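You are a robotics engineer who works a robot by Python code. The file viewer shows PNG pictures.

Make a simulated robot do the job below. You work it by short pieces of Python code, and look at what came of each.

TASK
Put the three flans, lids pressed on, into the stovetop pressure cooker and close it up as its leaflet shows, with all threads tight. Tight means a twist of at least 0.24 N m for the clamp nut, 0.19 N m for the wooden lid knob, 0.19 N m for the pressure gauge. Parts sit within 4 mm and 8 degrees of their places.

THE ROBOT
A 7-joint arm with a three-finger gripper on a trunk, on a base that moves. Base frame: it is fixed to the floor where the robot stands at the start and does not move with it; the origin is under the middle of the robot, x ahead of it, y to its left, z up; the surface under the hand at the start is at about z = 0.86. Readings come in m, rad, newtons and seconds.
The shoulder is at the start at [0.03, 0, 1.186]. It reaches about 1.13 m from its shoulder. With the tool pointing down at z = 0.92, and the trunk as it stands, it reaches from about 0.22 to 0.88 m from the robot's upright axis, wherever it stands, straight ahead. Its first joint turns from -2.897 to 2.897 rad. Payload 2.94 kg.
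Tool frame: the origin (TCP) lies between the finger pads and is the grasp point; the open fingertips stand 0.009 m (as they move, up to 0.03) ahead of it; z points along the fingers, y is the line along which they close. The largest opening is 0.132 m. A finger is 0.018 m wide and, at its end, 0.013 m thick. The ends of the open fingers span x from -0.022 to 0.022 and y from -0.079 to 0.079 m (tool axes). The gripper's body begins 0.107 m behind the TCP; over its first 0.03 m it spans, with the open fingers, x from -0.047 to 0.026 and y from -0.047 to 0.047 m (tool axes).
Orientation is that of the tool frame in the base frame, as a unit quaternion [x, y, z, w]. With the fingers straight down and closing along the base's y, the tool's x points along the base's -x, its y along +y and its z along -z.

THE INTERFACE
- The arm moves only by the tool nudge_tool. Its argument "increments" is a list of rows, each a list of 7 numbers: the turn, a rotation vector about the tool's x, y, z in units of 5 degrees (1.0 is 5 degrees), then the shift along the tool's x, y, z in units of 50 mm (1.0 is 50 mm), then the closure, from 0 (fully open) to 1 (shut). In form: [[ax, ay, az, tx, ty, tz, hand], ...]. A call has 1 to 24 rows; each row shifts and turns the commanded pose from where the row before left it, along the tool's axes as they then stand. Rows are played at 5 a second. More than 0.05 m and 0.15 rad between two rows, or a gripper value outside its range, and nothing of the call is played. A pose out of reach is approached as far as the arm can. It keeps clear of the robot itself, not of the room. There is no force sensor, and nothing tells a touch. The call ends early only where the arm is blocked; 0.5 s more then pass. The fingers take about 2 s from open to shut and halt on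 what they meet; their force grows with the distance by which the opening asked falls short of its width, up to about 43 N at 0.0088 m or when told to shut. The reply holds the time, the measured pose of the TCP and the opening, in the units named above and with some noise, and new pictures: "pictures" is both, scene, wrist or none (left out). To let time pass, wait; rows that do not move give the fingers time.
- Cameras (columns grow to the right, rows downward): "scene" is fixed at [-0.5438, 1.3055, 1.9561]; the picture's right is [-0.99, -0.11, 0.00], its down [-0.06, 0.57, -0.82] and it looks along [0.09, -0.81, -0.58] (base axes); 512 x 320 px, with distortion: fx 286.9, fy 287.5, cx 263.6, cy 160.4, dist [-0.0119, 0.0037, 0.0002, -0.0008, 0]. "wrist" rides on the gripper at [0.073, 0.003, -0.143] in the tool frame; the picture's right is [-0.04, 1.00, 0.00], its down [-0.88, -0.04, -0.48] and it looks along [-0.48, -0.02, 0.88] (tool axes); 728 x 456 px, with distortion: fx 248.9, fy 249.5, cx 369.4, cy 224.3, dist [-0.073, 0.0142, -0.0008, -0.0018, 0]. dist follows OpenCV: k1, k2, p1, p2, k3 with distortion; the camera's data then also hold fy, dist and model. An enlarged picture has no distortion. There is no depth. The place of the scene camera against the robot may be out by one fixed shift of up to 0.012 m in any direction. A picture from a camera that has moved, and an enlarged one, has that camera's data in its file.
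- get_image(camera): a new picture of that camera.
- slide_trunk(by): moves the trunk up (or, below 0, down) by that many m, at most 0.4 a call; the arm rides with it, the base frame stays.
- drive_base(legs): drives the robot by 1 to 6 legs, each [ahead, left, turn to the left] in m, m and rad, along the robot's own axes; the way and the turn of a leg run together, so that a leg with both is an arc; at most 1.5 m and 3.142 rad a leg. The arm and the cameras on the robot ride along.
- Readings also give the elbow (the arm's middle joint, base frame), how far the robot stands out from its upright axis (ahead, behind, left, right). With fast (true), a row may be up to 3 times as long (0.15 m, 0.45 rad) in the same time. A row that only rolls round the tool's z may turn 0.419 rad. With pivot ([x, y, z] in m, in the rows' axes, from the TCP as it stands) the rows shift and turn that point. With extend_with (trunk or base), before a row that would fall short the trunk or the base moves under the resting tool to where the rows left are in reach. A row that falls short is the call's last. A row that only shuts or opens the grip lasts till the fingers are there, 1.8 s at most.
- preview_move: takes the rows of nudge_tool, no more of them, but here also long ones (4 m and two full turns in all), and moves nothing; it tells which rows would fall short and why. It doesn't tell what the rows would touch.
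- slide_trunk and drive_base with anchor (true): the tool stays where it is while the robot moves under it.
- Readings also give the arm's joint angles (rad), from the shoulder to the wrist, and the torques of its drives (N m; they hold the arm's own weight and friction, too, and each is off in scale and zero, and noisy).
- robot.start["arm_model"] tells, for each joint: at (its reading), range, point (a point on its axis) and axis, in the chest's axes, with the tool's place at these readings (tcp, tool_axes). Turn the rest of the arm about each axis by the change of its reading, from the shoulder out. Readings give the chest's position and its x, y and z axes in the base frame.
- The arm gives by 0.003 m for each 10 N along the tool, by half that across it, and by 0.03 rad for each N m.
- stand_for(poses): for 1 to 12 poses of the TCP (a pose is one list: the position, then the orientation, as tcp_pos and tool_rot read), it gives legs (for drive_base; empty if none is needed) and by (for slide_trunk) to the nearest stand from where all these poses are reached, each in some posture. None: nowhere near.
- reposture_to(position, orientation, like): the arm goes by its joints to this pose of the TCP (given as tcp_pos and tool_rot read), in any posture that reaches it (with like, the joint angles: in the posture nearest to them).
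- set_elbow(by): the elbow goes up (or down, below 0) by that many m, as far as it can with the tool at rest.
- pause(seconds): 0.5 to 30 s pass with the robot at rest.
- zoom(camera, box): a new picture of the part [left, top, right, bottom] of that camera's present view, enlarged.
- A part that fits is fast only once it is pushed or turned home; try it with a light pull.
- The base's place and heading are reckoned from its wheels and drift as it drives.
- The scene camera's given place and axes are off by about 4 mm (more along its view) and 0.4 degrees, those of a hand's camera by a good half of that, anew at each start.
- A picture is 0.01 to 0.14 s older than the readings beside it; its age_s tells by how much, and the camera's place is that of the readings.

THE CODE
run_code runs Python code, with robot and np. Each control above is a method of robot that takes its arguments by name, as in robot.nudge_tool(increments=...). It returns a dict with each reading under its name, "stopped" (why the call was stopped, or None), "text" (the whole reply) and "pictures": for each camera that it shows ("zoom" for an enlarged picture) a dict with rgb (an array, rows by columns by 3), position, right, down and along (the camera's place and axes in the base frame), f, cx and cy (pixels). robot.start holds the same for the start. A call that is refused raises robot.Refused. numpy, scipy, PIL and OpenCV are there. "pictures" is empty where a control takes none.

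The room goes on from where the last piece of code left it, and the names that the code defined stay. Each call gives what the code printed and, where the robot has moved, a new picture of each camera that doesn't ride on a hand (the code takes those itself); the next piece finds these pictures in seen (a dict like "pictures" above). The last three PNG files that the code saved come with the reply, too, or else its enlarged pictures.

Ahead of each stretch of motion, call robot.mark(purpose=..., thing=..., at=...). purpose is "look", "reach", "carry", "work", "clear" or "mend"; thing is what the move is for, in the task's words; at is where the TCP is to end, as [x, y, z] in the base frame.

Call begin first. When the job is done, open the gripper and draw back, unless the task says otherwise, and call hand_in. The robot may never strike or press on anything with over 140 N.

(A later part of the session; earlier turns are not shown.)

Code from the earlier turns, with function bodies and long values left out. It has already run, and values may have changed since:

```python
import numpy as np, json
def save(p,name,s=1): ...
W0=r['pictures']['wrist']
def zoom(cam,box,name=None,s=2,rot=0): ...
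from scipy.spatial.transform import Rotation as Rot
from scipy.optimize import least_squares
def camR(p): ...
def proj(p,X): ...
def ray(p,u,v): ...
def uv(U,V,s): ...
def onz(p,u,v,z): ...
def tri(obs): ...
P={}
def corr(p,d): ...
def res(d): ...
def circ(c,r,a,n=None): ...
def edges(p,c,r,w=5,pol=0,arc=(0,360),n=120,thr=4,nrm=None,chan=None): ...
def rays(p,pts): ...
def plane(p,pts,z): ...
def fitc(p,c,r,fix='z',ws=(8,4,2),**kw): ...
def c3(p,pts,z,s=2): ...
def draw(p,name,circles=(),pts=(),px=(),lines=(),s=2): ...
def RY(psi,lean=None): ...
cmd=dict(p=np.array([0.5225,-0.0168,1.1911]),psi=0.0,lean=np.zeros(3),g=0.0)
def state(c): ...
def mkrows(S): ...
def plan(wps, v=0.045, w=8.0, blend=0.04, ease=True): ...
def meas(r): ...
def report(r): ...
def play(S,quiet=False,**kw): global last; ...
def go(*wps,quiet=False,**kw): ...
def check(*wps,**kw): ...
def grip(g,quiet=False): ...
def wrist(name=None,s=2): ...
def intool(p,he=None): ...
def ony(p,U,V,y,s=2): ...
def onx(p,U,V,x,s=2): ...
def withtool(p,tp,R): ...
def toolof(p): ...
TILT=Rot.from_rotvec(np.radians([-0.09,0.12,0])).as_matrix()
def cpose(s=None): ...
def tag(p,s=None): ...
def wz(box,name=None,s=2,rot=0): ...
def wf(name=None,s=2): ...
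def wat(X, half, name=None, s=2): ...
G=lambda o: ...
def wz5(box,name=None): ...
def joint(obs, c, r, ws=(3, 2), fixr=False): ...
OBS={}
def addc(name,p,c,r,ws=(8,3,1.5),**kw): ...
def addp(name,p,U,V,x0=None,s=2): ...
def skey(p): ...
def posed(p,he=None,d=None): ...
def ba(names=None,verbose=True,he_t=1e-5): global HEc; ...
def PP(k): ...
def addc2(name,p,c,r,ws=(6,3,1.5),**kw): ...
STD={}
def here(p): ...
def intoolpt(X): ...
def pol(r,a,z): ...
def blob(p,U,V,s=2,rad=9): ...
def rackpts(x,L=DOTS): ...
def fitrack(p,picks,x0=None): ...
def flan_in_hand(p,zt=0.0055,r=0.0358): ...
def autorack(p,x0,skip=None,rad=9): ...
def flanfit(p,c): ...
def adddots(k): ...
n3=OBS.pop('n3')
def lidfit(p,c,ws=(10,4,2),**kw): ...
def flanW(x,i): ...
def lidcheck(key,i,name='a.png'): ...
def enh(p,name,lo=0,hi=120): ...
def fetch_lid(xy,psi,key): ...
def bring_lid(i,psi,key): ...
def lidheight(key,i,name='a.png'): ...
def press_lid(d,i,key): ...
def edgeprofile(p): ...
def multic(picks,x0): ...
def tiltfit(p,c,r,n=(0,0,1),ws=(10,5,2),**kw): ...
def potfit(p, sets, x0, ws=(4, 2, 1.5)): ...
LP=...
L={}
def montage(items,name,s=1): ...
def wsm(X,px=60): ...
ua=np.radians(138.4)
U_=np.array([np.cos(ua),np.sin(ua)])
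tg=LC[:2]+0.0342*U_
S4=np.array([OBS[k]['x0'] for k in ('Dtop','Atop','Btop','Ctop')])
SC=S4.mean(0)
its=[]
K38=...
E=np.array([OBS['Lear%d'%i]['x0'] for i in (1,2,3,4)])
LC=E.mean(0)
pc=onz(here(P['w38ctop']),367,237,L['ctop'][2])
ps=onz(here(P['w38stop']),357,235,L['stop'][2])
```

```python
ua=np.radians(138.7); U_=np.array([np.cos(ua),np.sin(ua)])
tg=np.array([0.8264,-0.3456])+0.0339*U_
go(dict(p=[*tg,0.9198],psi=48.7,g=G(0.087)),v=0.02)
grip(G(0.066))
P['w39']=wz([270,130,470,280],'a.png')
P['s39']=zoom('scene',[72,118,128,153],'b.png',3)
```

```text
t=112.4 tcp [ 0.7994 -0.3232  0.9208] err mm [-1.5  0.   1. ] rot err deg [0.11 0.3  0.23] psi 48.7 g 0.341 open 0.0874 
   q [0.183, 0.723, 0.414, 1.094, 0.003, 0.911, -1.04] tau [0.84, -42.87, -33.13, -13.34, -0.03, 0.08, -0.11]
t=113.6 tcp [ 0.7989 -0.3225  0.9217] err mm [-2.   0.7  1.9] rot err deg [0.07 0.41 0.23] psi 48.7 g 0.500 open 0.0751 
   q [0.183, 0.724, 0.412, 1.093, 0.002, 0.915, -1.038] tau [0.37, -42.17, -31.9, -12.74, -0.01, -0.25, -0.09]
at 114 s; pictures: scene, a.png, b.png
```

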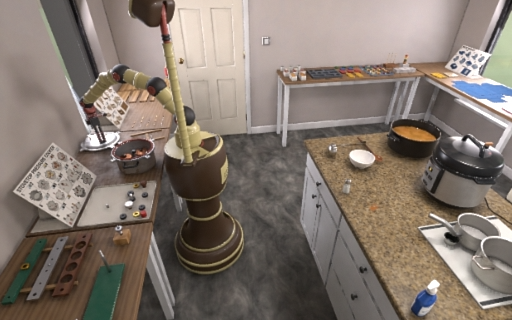

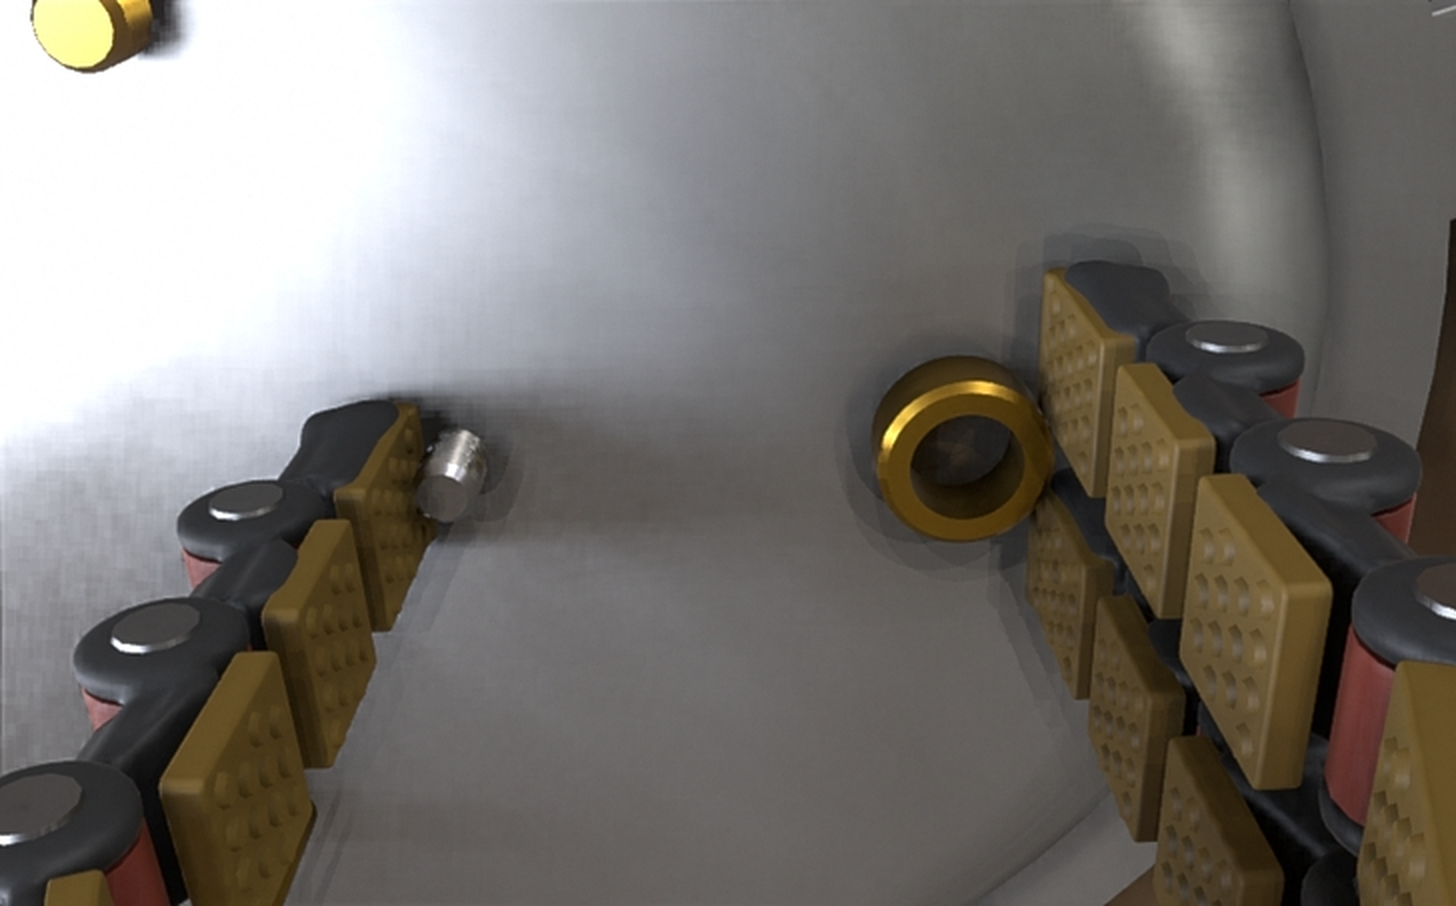

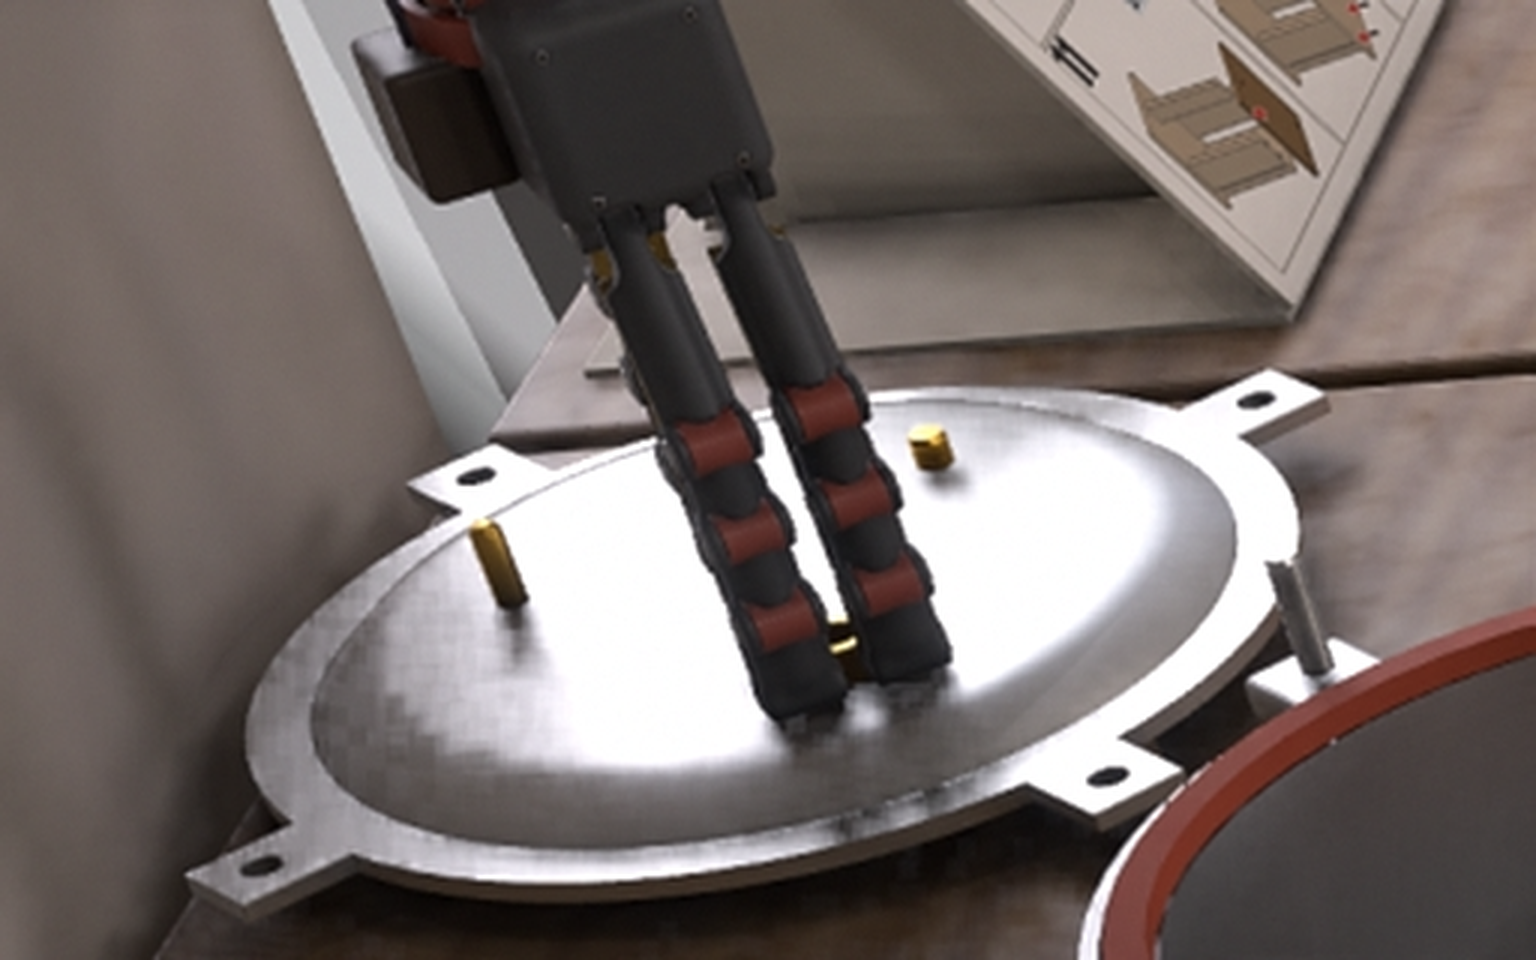

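```python
def lidR(x): return Rot.from_rotvec([x[4],x[5],0]).as_matrix()@Rot.from_euler('z',x[3]).as_matrix()
def lidpt(x,r,a,h=0): return x[:3]+lidR(x)@np.array([r*np.cos(np.radians(a)),r*np.sin(np.radians(a)),h])
def inview(X,m=8):
    f=posed(tag(W0)); c=(np.asarray(X)-f['position'])@camR(f); q=proj(f,X)[0]
    return c[2]>0 and m<q[0]<728-m and m<q[1]<350
def fitfeat(feats,x0,ws=(12,5,2.5),prior=None):
    # feats: (picture, r, angle, h, radius, edge kwargs) circles on a rigid body with pose x
    x=np.array(x0,float)
    for w in ws:
        E=[edges(p,lidpt(x,r,a,h),rad,w=w*kw.get('ws',1),nrm=lidR(x)[:,2],**{k:v for k,v in kw.items() if k!='ws'}) for p,r,a,h,rad,kw in feats]
        D=[rays(f[0],e) for f,e in zip(feats,E)]
        def f(x):
            n=lidR(x)[:,2]; o=[]
            for (p,r,a,h,rad,kw),d in zip(feats,D):
                c=lidpt(x,r,a,h); O=np.asarray(p['position']); X=O+d*(((c-O)@n)/(d@n))[:,None]; o.append(np.linalg.norm(X-c,axis=1)-rad)
            f.parts=o
            return np.concatenate(o+([(x-x0)*prior] if prior is not None else []))
        s=least_squares(f,x,loss='cauchy',f_scale=0.0002,x_scale=0.001); x=s.x; f(x)
    fitfeat.info=[(len(o),round(1000*float(np.median(np.abs(o))),2) if len(o) else None) for o in f.parts]
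    return x
def lidpose(x0,key,name='a.png'):
    feats=[]; its=[]
    for a in (45,135,225,315):
        X=lidpt(x0,0.142,a)
        if inview(X):
            P[key+str(a)]=wsm(X,40); p=here(P[key+str(a)]); feats.append((p,0.142,a,0,0.00505,dict(n=40))); its.append((p,a))
    P[key]=wz([130,0,600,340]); feats.append((here(P[key]),0,0,0,0.127,dict(n=90,ws=0.4,pol=-1)))
    x=fitfeat(feats,x0); print('lid',x[:3],'yaw %.2f'%np.degrees(x[3]),'tilt',np.degrees(x[4:]).round(2),fitfeat.info)
    montage([(p,[lidpt(x,0.142,a)]) for p,a in its]+[(here(P[key]),[lidpt(x,0.062,120,0.0236),lidpt(x,0,0,0.025)])],name)
    return x
def lid2tool(x):
    t,R=cpose(); return R.T@(x[:3]-t),R.T@lidR(x)
def tool2lid(tl):
    t,R=cpose(); M=R@tl[1]; n=M[:,2]; rv=np.cross([0,0,1],n); Y=Rot.from_rotvec(rv).as_matrix().T@M
    return np.r_[t+R@tl[0],np.arctan2(Y[1,0],Y[0,0]),rv[:2]]
xl=lidpose(np.array([0.8264,-0.3456,0.879,np.radians(18.6),0,0]),'w39l'); TL=lid2tool(xl); print(TL[0])
robot.mark(purpose='carry',thing='cooker lid',at=[0.412,-0.098,1.031])
go(dict(dp=[-0.002,-0.001,0.03]),v=0.012)
xl=lidpose(tool2lid(TL),'w40','b.png'); TL=lid2tool(xl); print(TL[0])
```

```text
lid [ 0.826  -0.3463  0.8798] yaw 18.48 tilt [-0.05 -0.1 ] [(40, 0.1), (37, 0.04), (28, 0.05), (54, 0.1)]
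[ 0.0007 -0.0341  0.04  ]
t=115.4 tcp [ 0.7989 -0.3259  0.9518] err mm [-0.  -1.7  2. ] rot err deg [0.16 0.2  0.23] psi 48.7 g 0.500 open 0.0751 
   q [0.187, 0.674, 0.405, 1.117, 0.003, 0.942, -1.042] tau [0.62, -49.81, -40.15, -16.83, -0.08, -0.09, -0.13]
lid [ 0.824  -0.3473  0.9098] yaw 18.45 tilt [ 0.07 -0.21] [(40, 0.08), (37, 0.07), (25, 0.05), (50, 0.09)]
[ 0.0007 -0.0341  0.04  ]
at 115 s; pictures: scene, a.png, b.png
```

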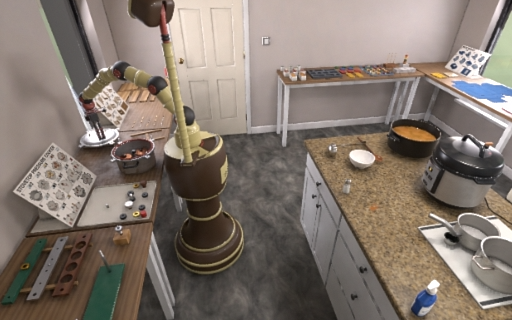

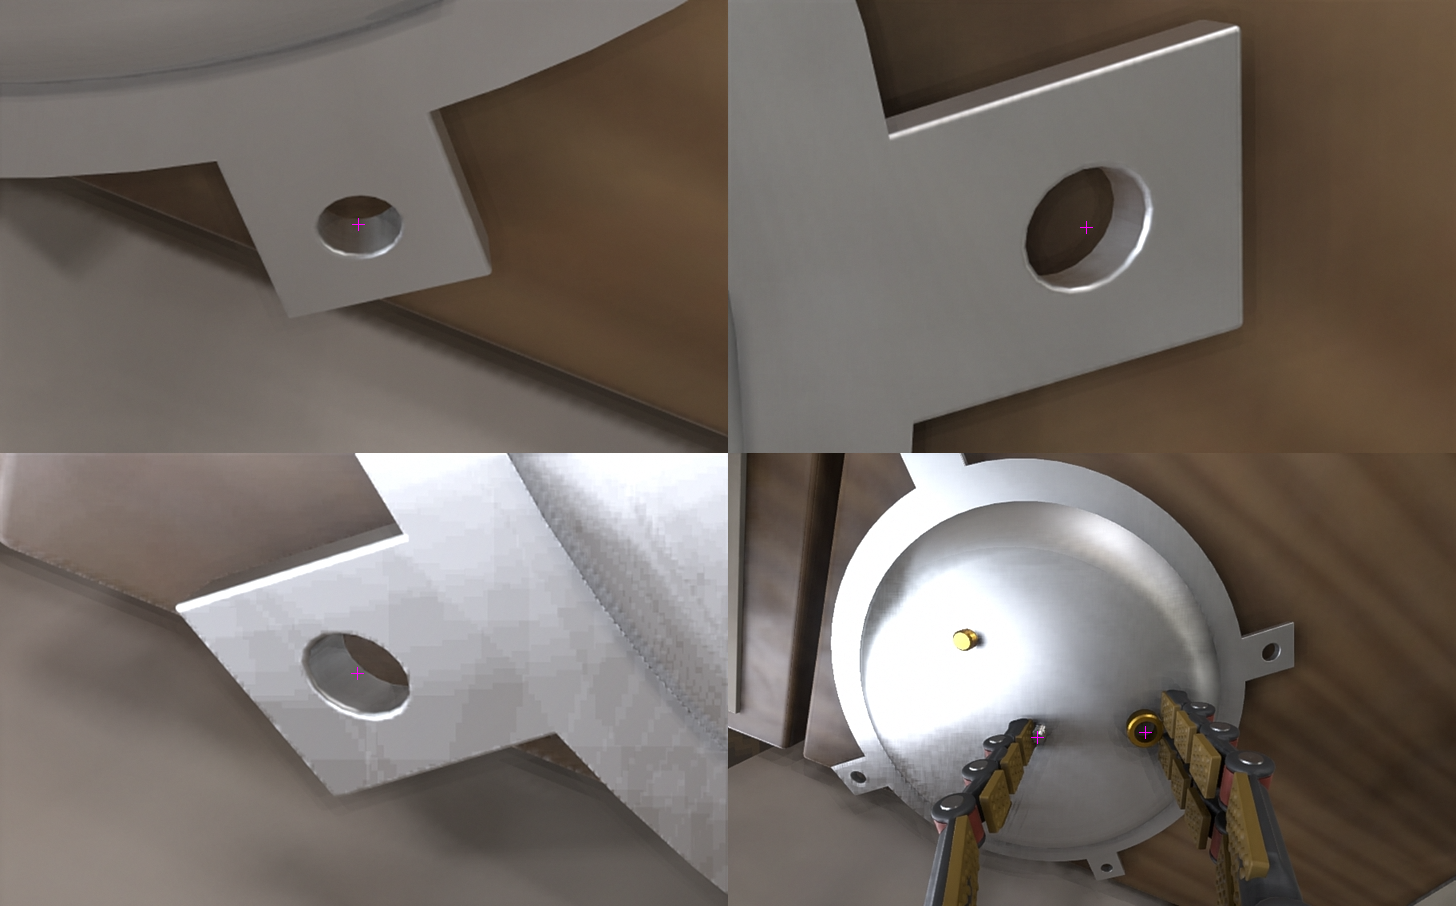

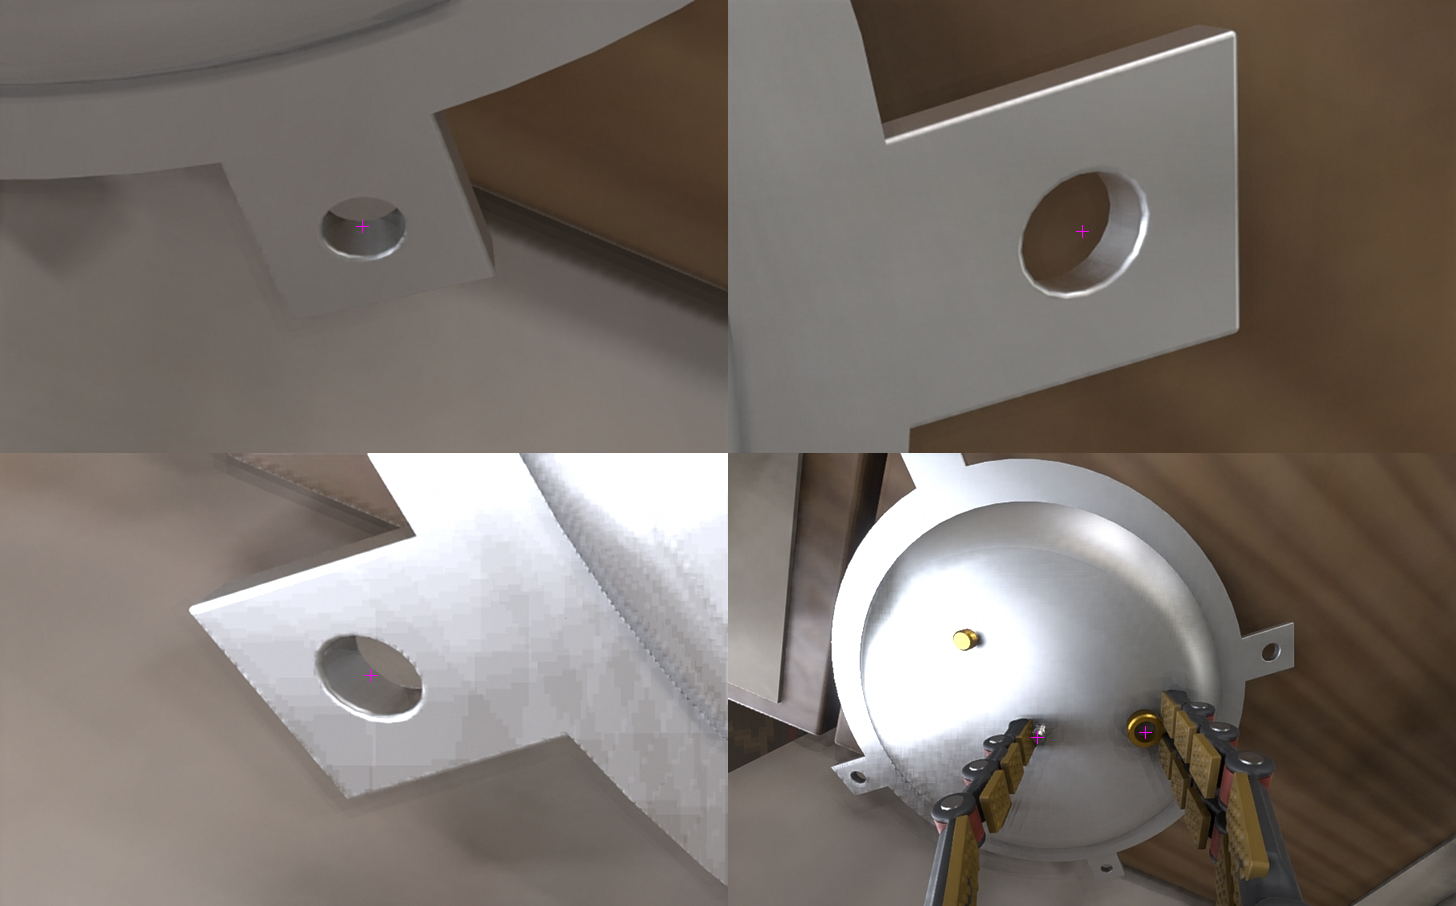

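```python
psi=cmd['psi']-(np.degrees(xl[3])-16.58)
tg=np.array([0.4369,-0.1213,0])-TILT@RY(psi)@TL[0]; print(psi,tg)
go(dict(p=[0.785,-0.32,1.095],b=0.05),dict(p=[tg[0],tg[1],1.09],psi=psi,b=0.02),dict(z=1.066,v=0.012),v=0.03)
xl=lidpose(tool2lid(TL),'w41','a.png'); TL=lid2tool(xl); print(TL[0])
P['w41f']=wf('w.png')
P['s41']=zoom('scene',[100,122,170,166],'b.png',3)
```

```text
46.82781748252452 [ 0.4126 -0.0974  0.04  ]
t=121.0 tcp [ 0.4119 -0.099   1.0681] err mm [-0.7 -1.6  2.1] rot err deg [0.07 0.41 0.1 ] psi 46.8 g 0.500 open 0.0751 
   q [-0.274, -0.342, 0.59, 2.131, 0.003, 0.764, -0.548] tau [0.95, -17.18, -25.87, -14.66, -0.25, -0.08, -0.09]
lid [ 0.4369 -0.1213  1.026 ] yaw 16.57 tilt [ 0.03 -0.17] [(38, 0.08), (38, 0.05), (27, 0.04), (53, 0.1)]
[ 0.0007 -0.0341  0.04  ]
at 121 s; pictures: scene, a.png, w.png, b.png
```

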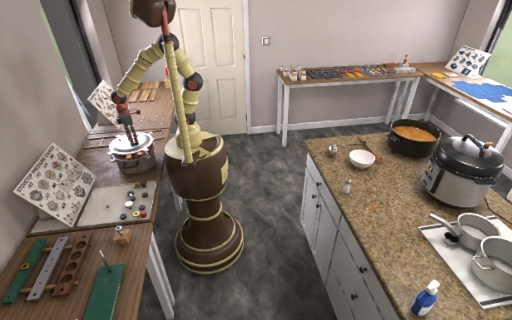

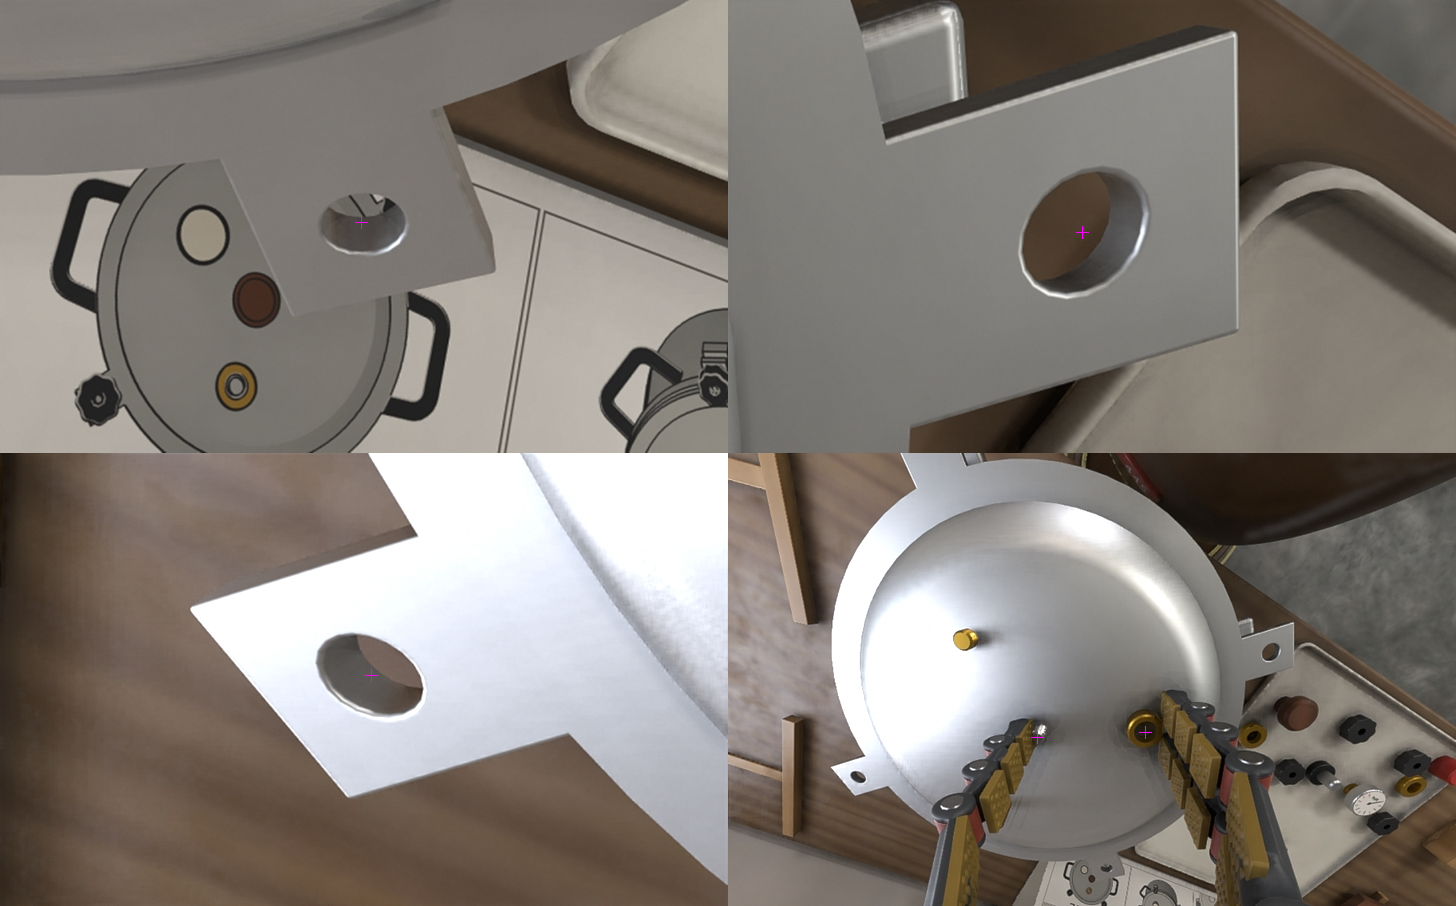

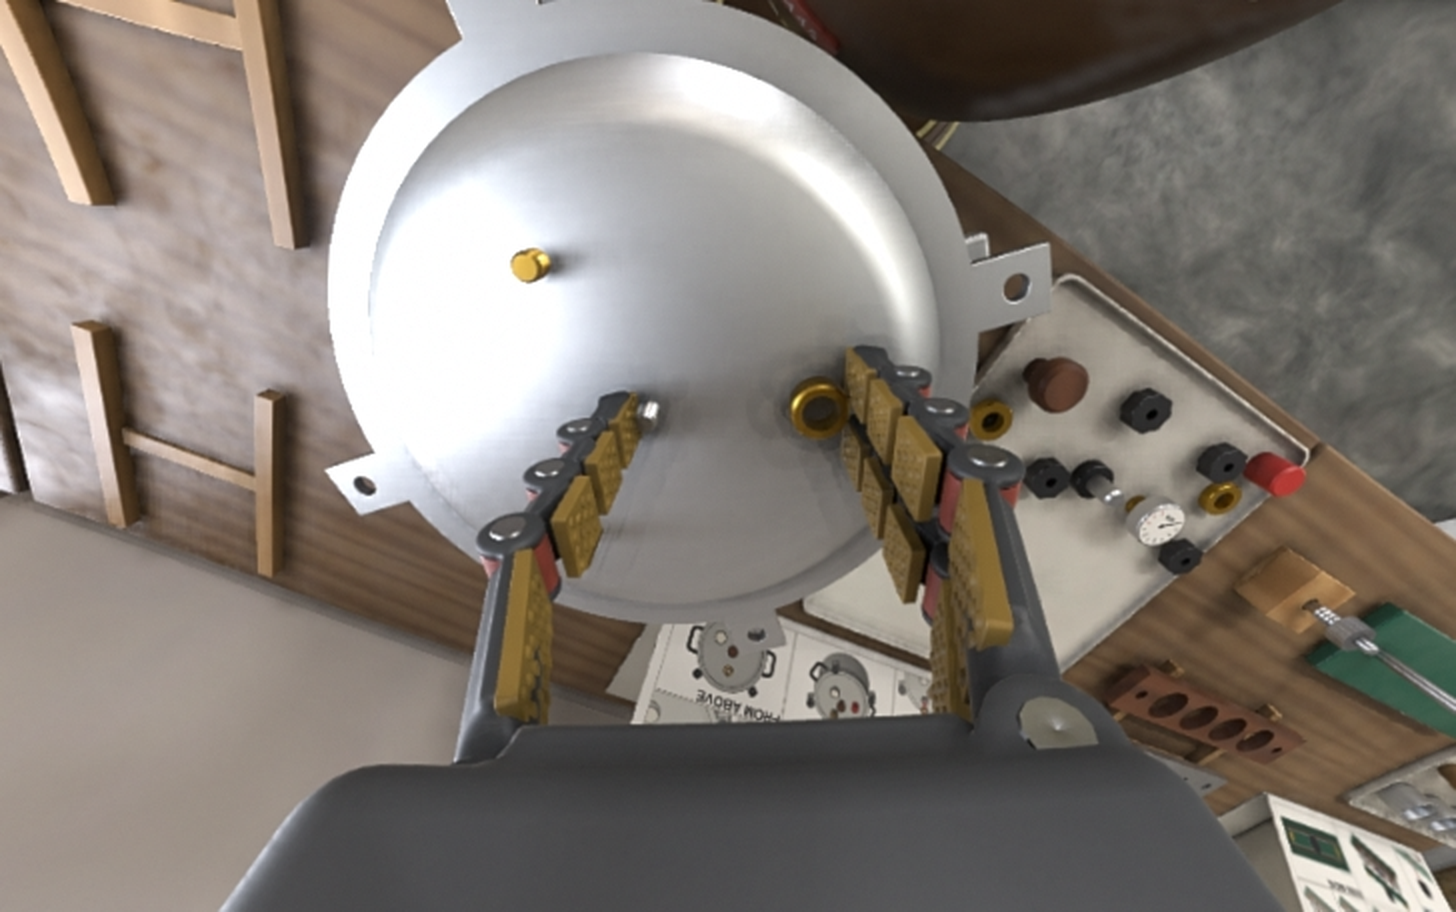

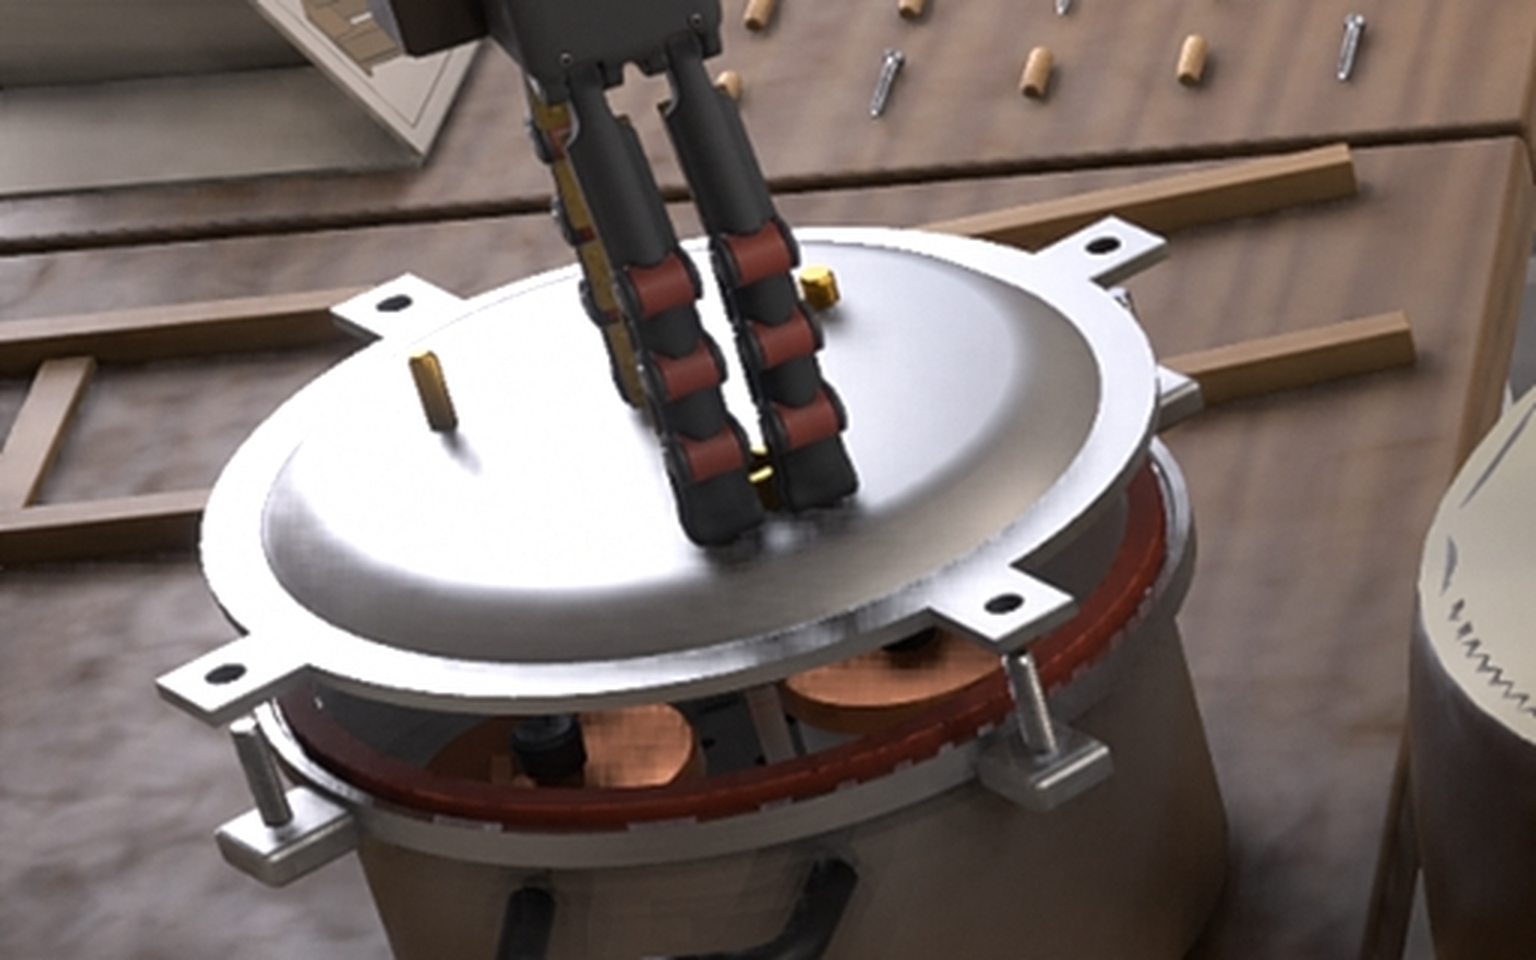

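```python
P['w41_tray']=wz([480,165,670,300]); draw(PP('w41_tray'),'a.png',pts=[OBS[k]['x0'] for k in ('n1','n2','n4','gauge','reg','wood','r1','r2')])
P['w41_rail']=wz([10,50,180,175]); draw(PP('w41_rail'),'b.png',pts=[[0.5932,-0.348,0.8755],[0.6597,-0.4592,0.8756],[0.5862,-0.3379,0.8614]])
P['s41z']=zoom('scene',[104,142,158,166],'c.png',3)
```

```text
at 121 s; pictures: a.png, b.png, c.png
```

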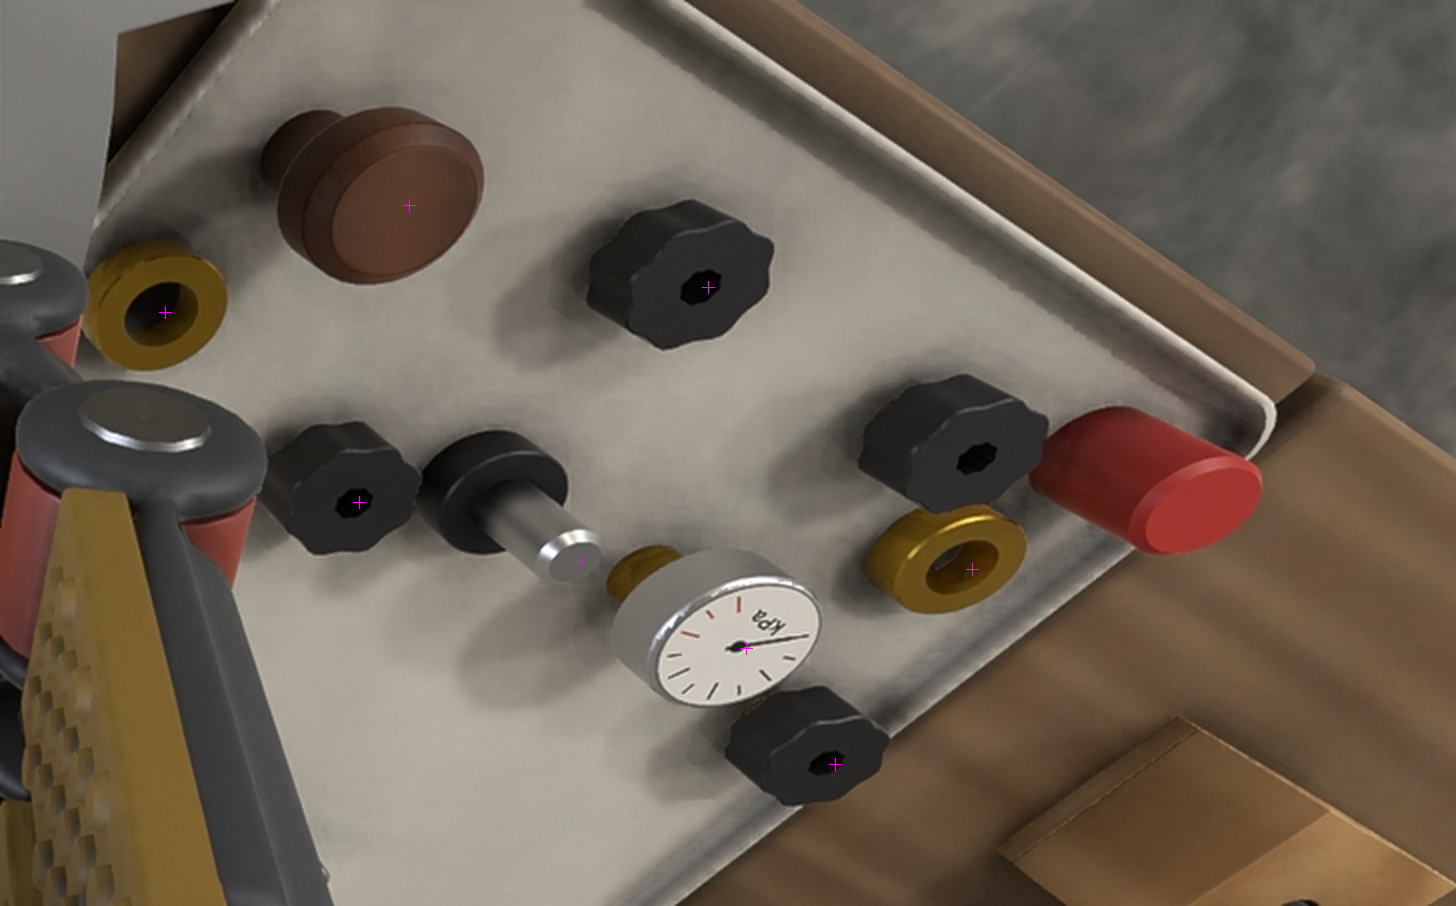

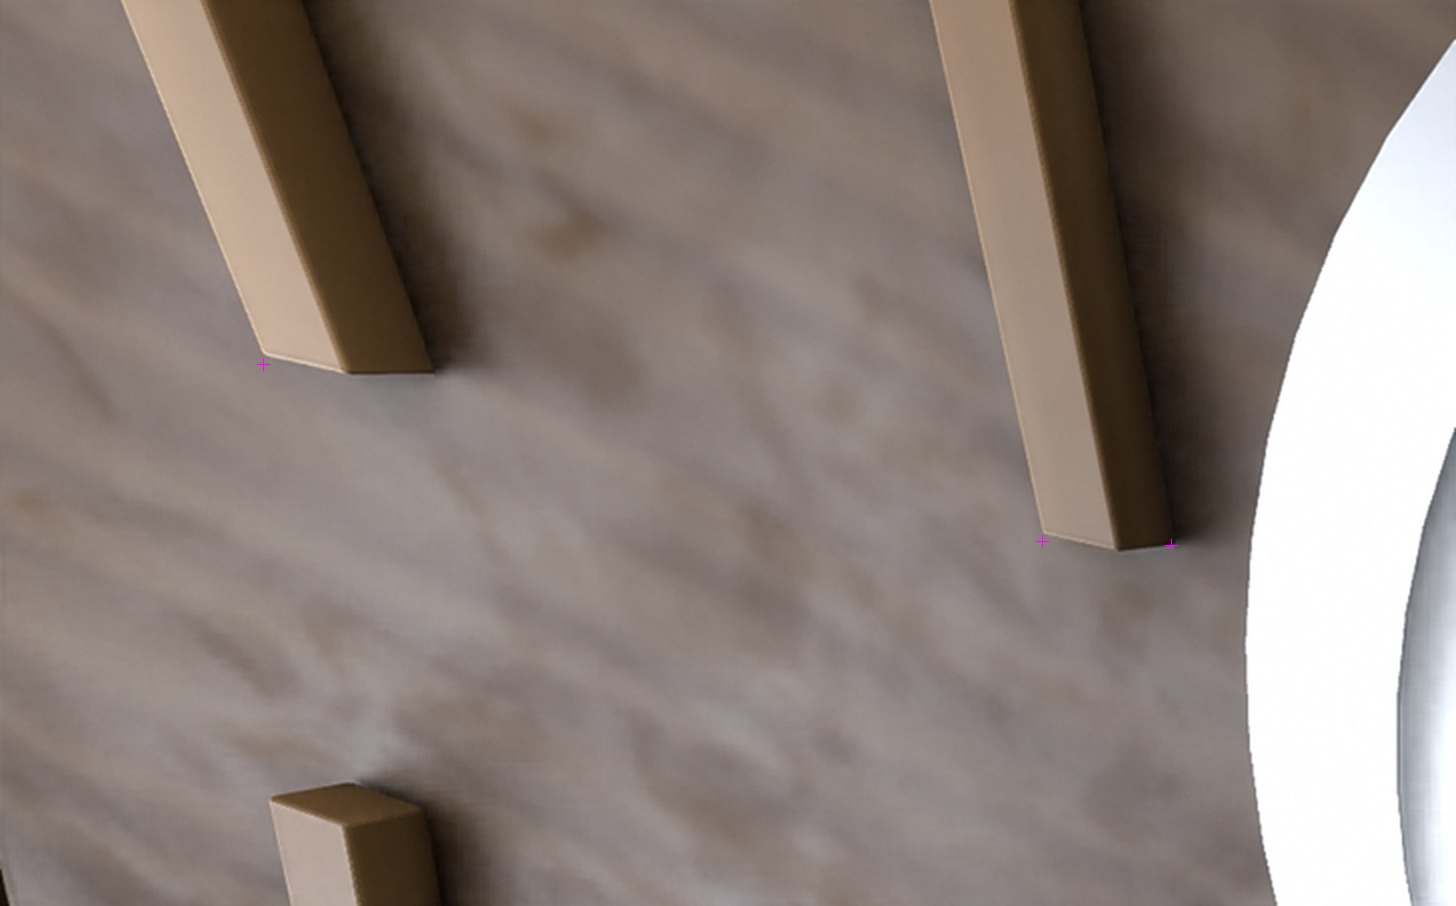

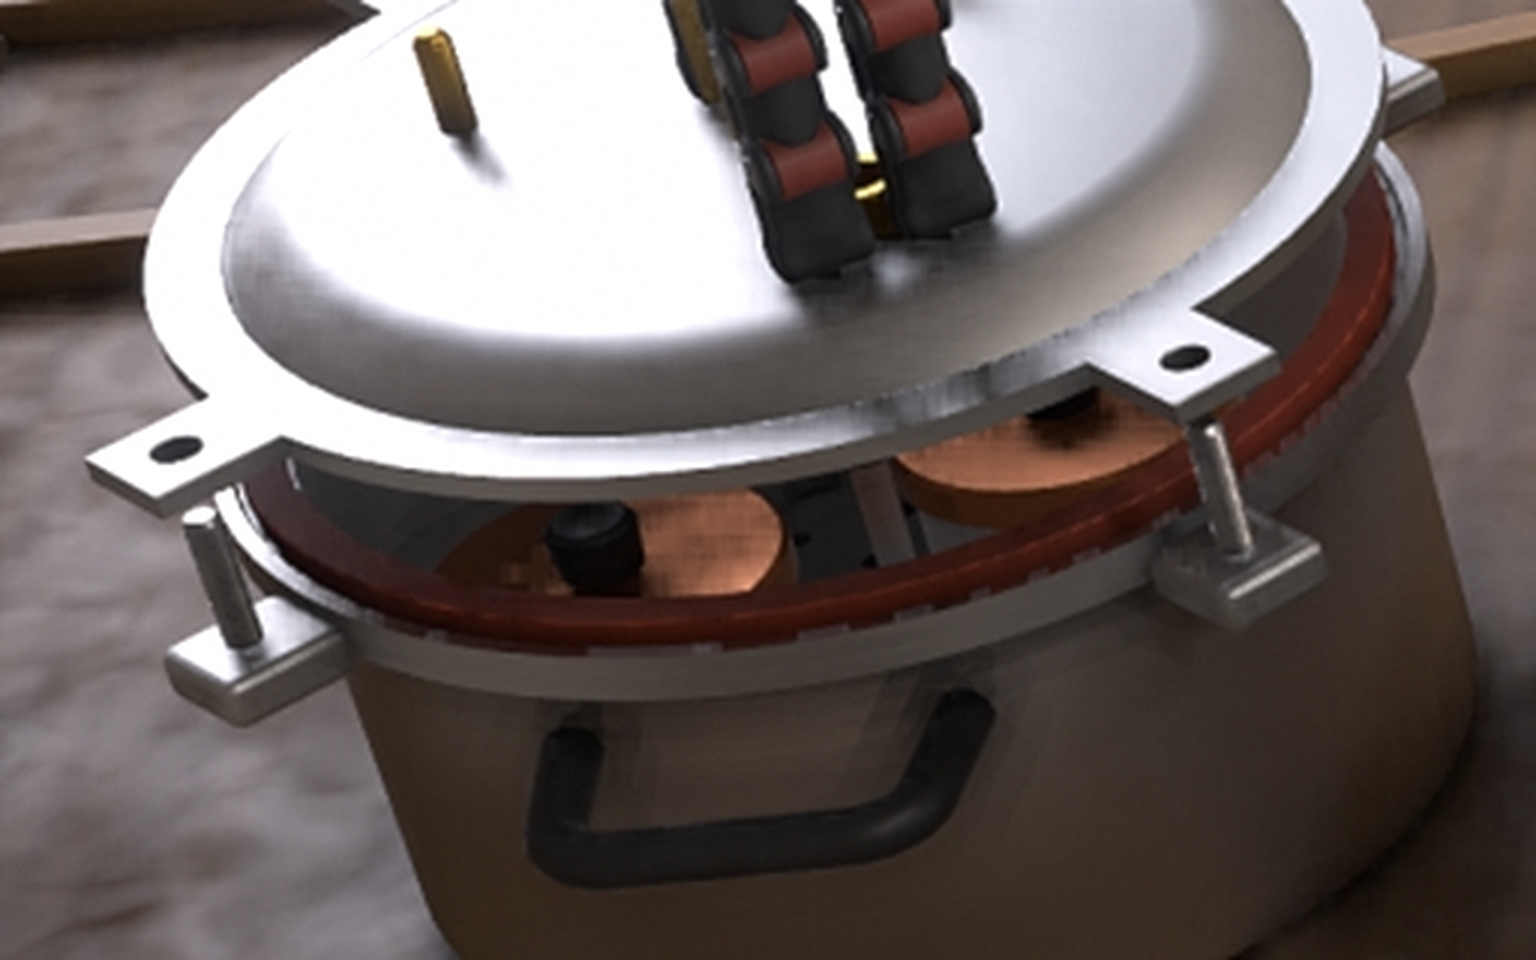

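```python
OBS['n3']=n3; addp('n3',P['w41_tray'],977,458); addp('cap',P['w41_tray'],1202,512)
for k,(U,V) in dict(n1=(354,502),n2=(701,287),n4=(826,763),gauge=(738,647),reg=(573,562),wood=(403,205),r1=(160,314),r2=(962,568)).items(): addp(k,P['w41_tray'],U,V)
addp('ra1',P['w4_gask'],1157,681); addp('ra1',P['w2_gask'],997,385); addp('ra1',P['w41_rail'],1043,533); addp('ra1',P['w5_gask'],1185,688); addp('ra1',P['w1_gask'],1109,673); addp('ra1',P['w35'],198,573); addp('ra1',P['w37'],131,588)
addp('ra2',P['w4_gask'],910,858); addp('ra2',P['w2_gask'],626,830); addp('ra2',P['w41_rail'],264,353); addp('ra2',P['w5_gask'],931,861); addp('ra2',P['w1_gask'],905,841)
addp('ra3',P['w4_gask'],1196,640); addp('ra3',P['w2_gask'],1099,347); addp('ra3',P['w41_rail'],1174,543); addp('ra3',P['w1_gask'],1148,644)
capo=OBS.pop('cap')
ba(he_t=0.002,verbose=False); d=STD[skey(P['w41'])]; print(np.degrees(d[:3]),d[3:]*1000)
S4=np.array([OBS[k]['x0'] for k in ('Dtop','Atop','Btop','Ctop')])
t,R=cpose(); dR=Rot.from_rotvec(d[:3]).as_matrix()
xl=lidpose(tool2lid(TL),'w41','a.png'); TL=lid2tool(xl)
H=np.array([t+d[3:]+dR@(lidpt(xl,0.142,a)-t) for a in (45,135,225,315)]); print((S4-H)*1000,((S4-H)*1000).mean(0))
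# fixed camera: does the stud's line pass through the hole?
for nm,top,bot,hole in (('D',(199,516),(242,637),(175,449)),('A',(1204,430),(1237,550),(1184,357))):
    a=np.array(top,float); b=np.array(bot,float); u=(a-b)/np.linalg.norm(a-b); w_=np.array(hole)-a
    print(nm,'across mm',(u[0]*w_[1]-u[1]*w_[0])/3*1.85/P['s41z']['f']*1000)
```

```text
cost 66.22229818931078 866 HE [-0.1105 -0.0274  0.4714] [0.5902 0.4567 0.    ]
[0.043  0.0143 0.1197] [-0.2003 -0.0043  0.8878]
lid [ 0.4369 -0.1213  1.026 ] yaw 16.60 tilt [ 0.03 -0.14] [(39, 0.07), (36, 0.07), (28, 0.06), (52, 0.09)]
[[  0.317   -0.4057 -16.1632]
 [  0.1615   0.2343 -16.2415]
 [ -0.2264   0.258  -15.5558]
 [  0.1272  -0.7521 -16.5318]] [  0.0948  -0.1664 -16.1231]
D across mm -0.04080786787516018
A across mm 0.016476206095165483
at 121 s; pictures: a.png
```

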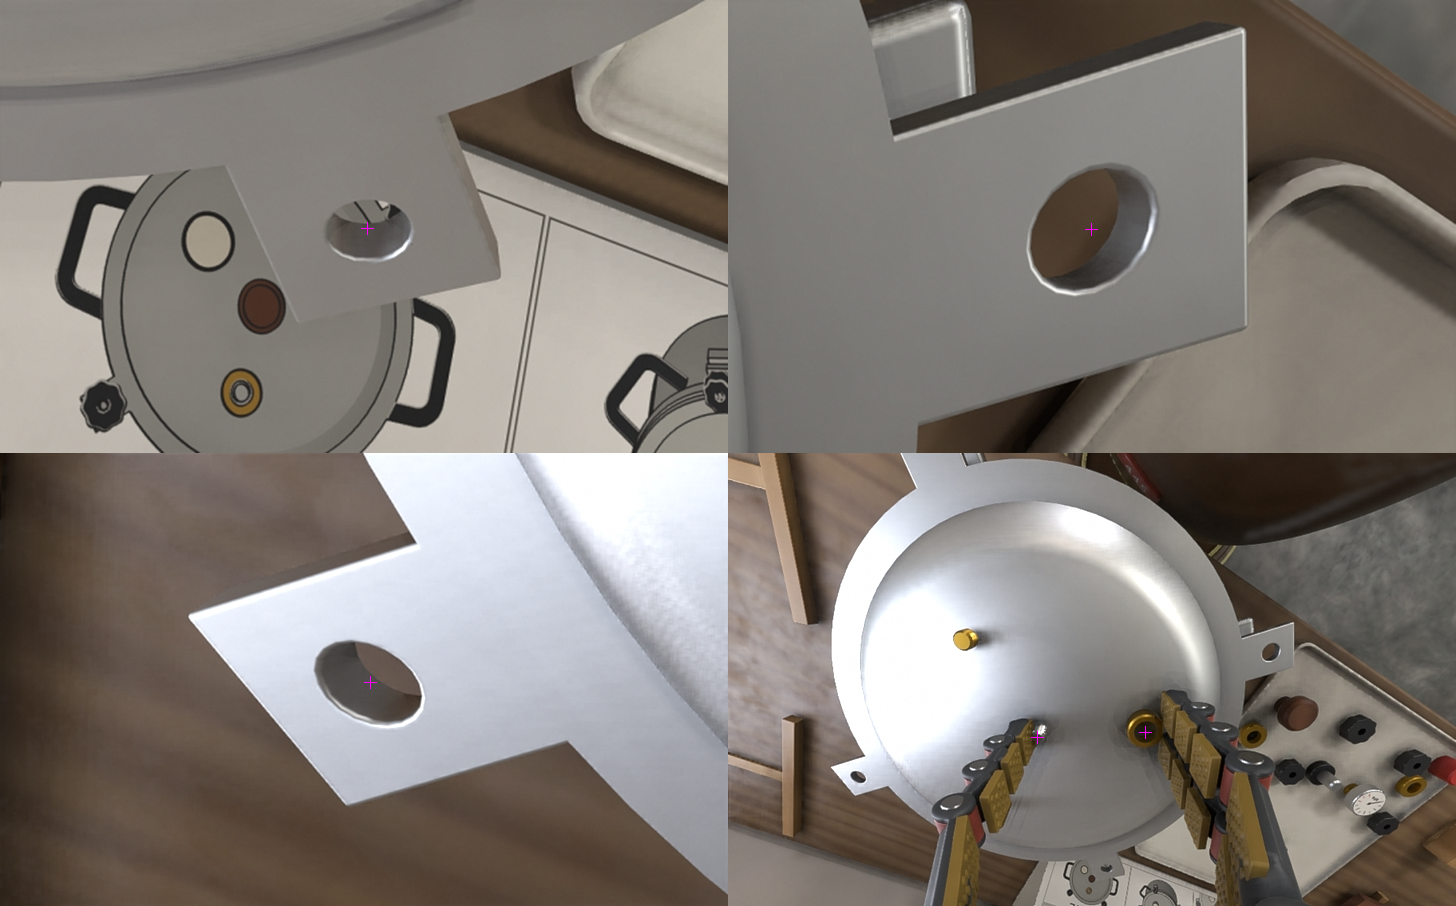

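```python
go(dict(z=1.049,psi=cmd['psi']-0.1),v=0.005)
xl=lidpose(tool2lid(TL),'w42','a.png')
```

```text
t=122.3 tcp [ 0.4119 -0.0981  1.051 ] err mm [-0.7 -0.7  2. ] rot err deg [0.12 0.3  0.2 ] psi 46.7 g 0.500 open 0.0751 
   q [-0.276, -0.325, 0.614, 2.133, 0.003, 0.719, -0.548] tau [0.76, -17.08, -26.76, -14.56, -0.15, -0.01, -0.1]
lid [ 0.4368 -0.1213  1.009 ] yaw 16.50 tilt [ 0.04 -0.15] [(39, 0.06), (32, 0.08), (27, 0.04), (52, 0.1)]
at 122 s; pictures: scene, a.png
```

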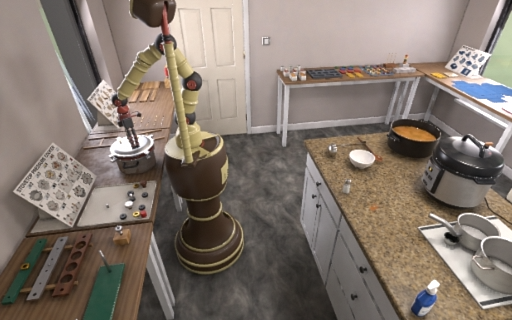

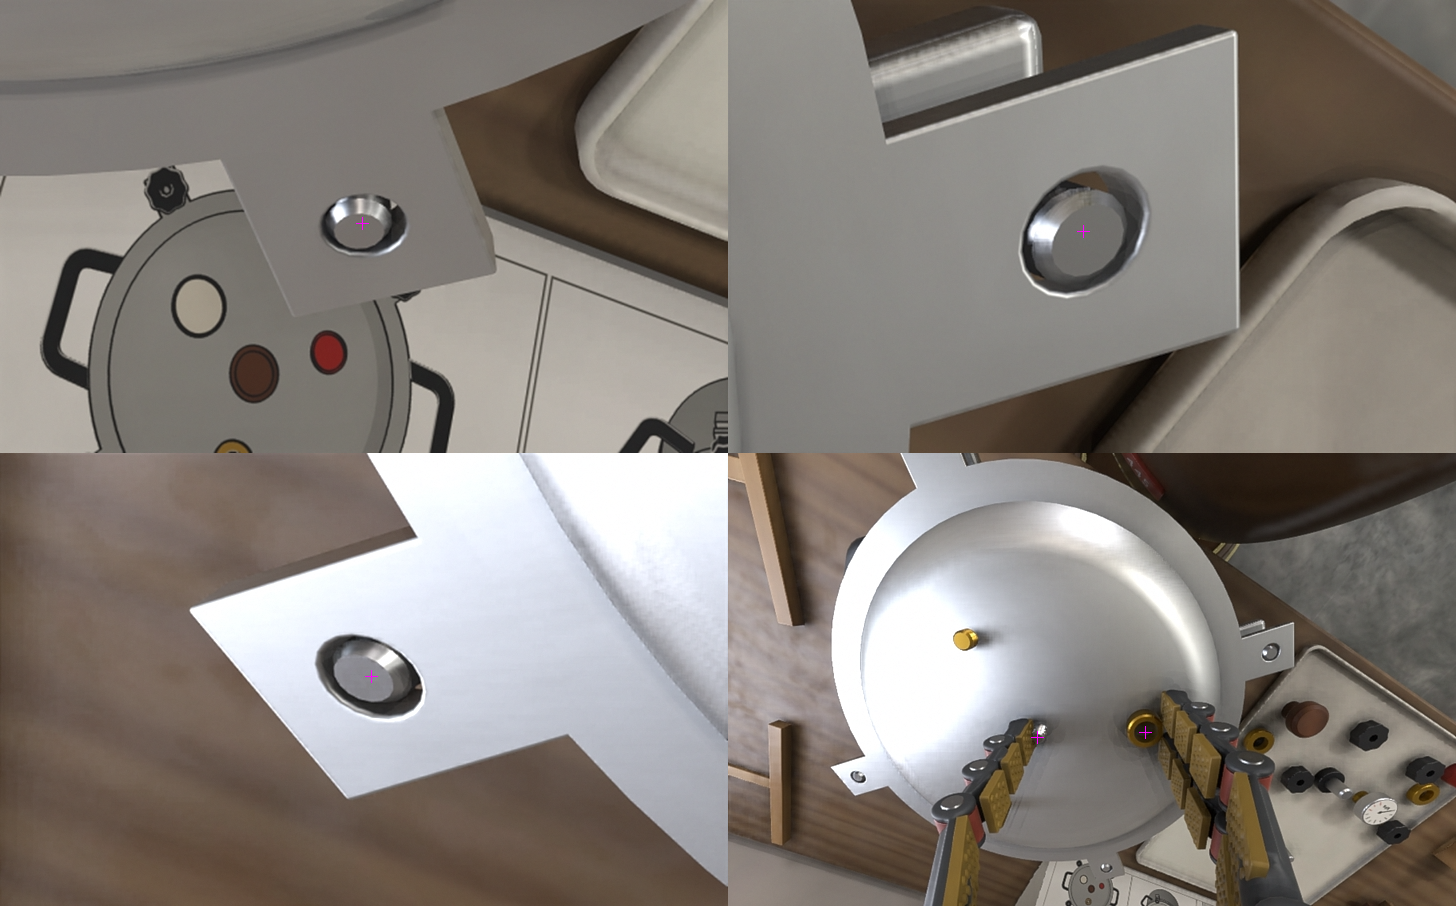

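```python
go(dict(z=1.026),v=0.005)
xl=lidpose(tool2lid(TL),'w43','a.png')
P['s43']=zoom('scene',[104,135,160,170],'b.png',3)
```

```text
t=123.9 tcp [ 0.4106 -0.1007  1.0341] err mm [-2.  -3.3  8.1] rot err deg [0.06 0.15 0.41] psi 46.7 g 0.500 open 0.0751 
   q [-0.276, -0.302, 0.641, 2.131, 0.002, 0.672, -0.548] tau [0.08, -11.38, -17.83, -10.15, -0.2, -0.68, 0.03]
lid [ 0.4367 -0.1213  0.9859] yaw 16.42 tilt [0.03 0.12] [(26, 0.14), (20, 0.07), (23, 0.09), (56, 0.08)]
at 124 s; pictures: scene, a.png, b.png
```

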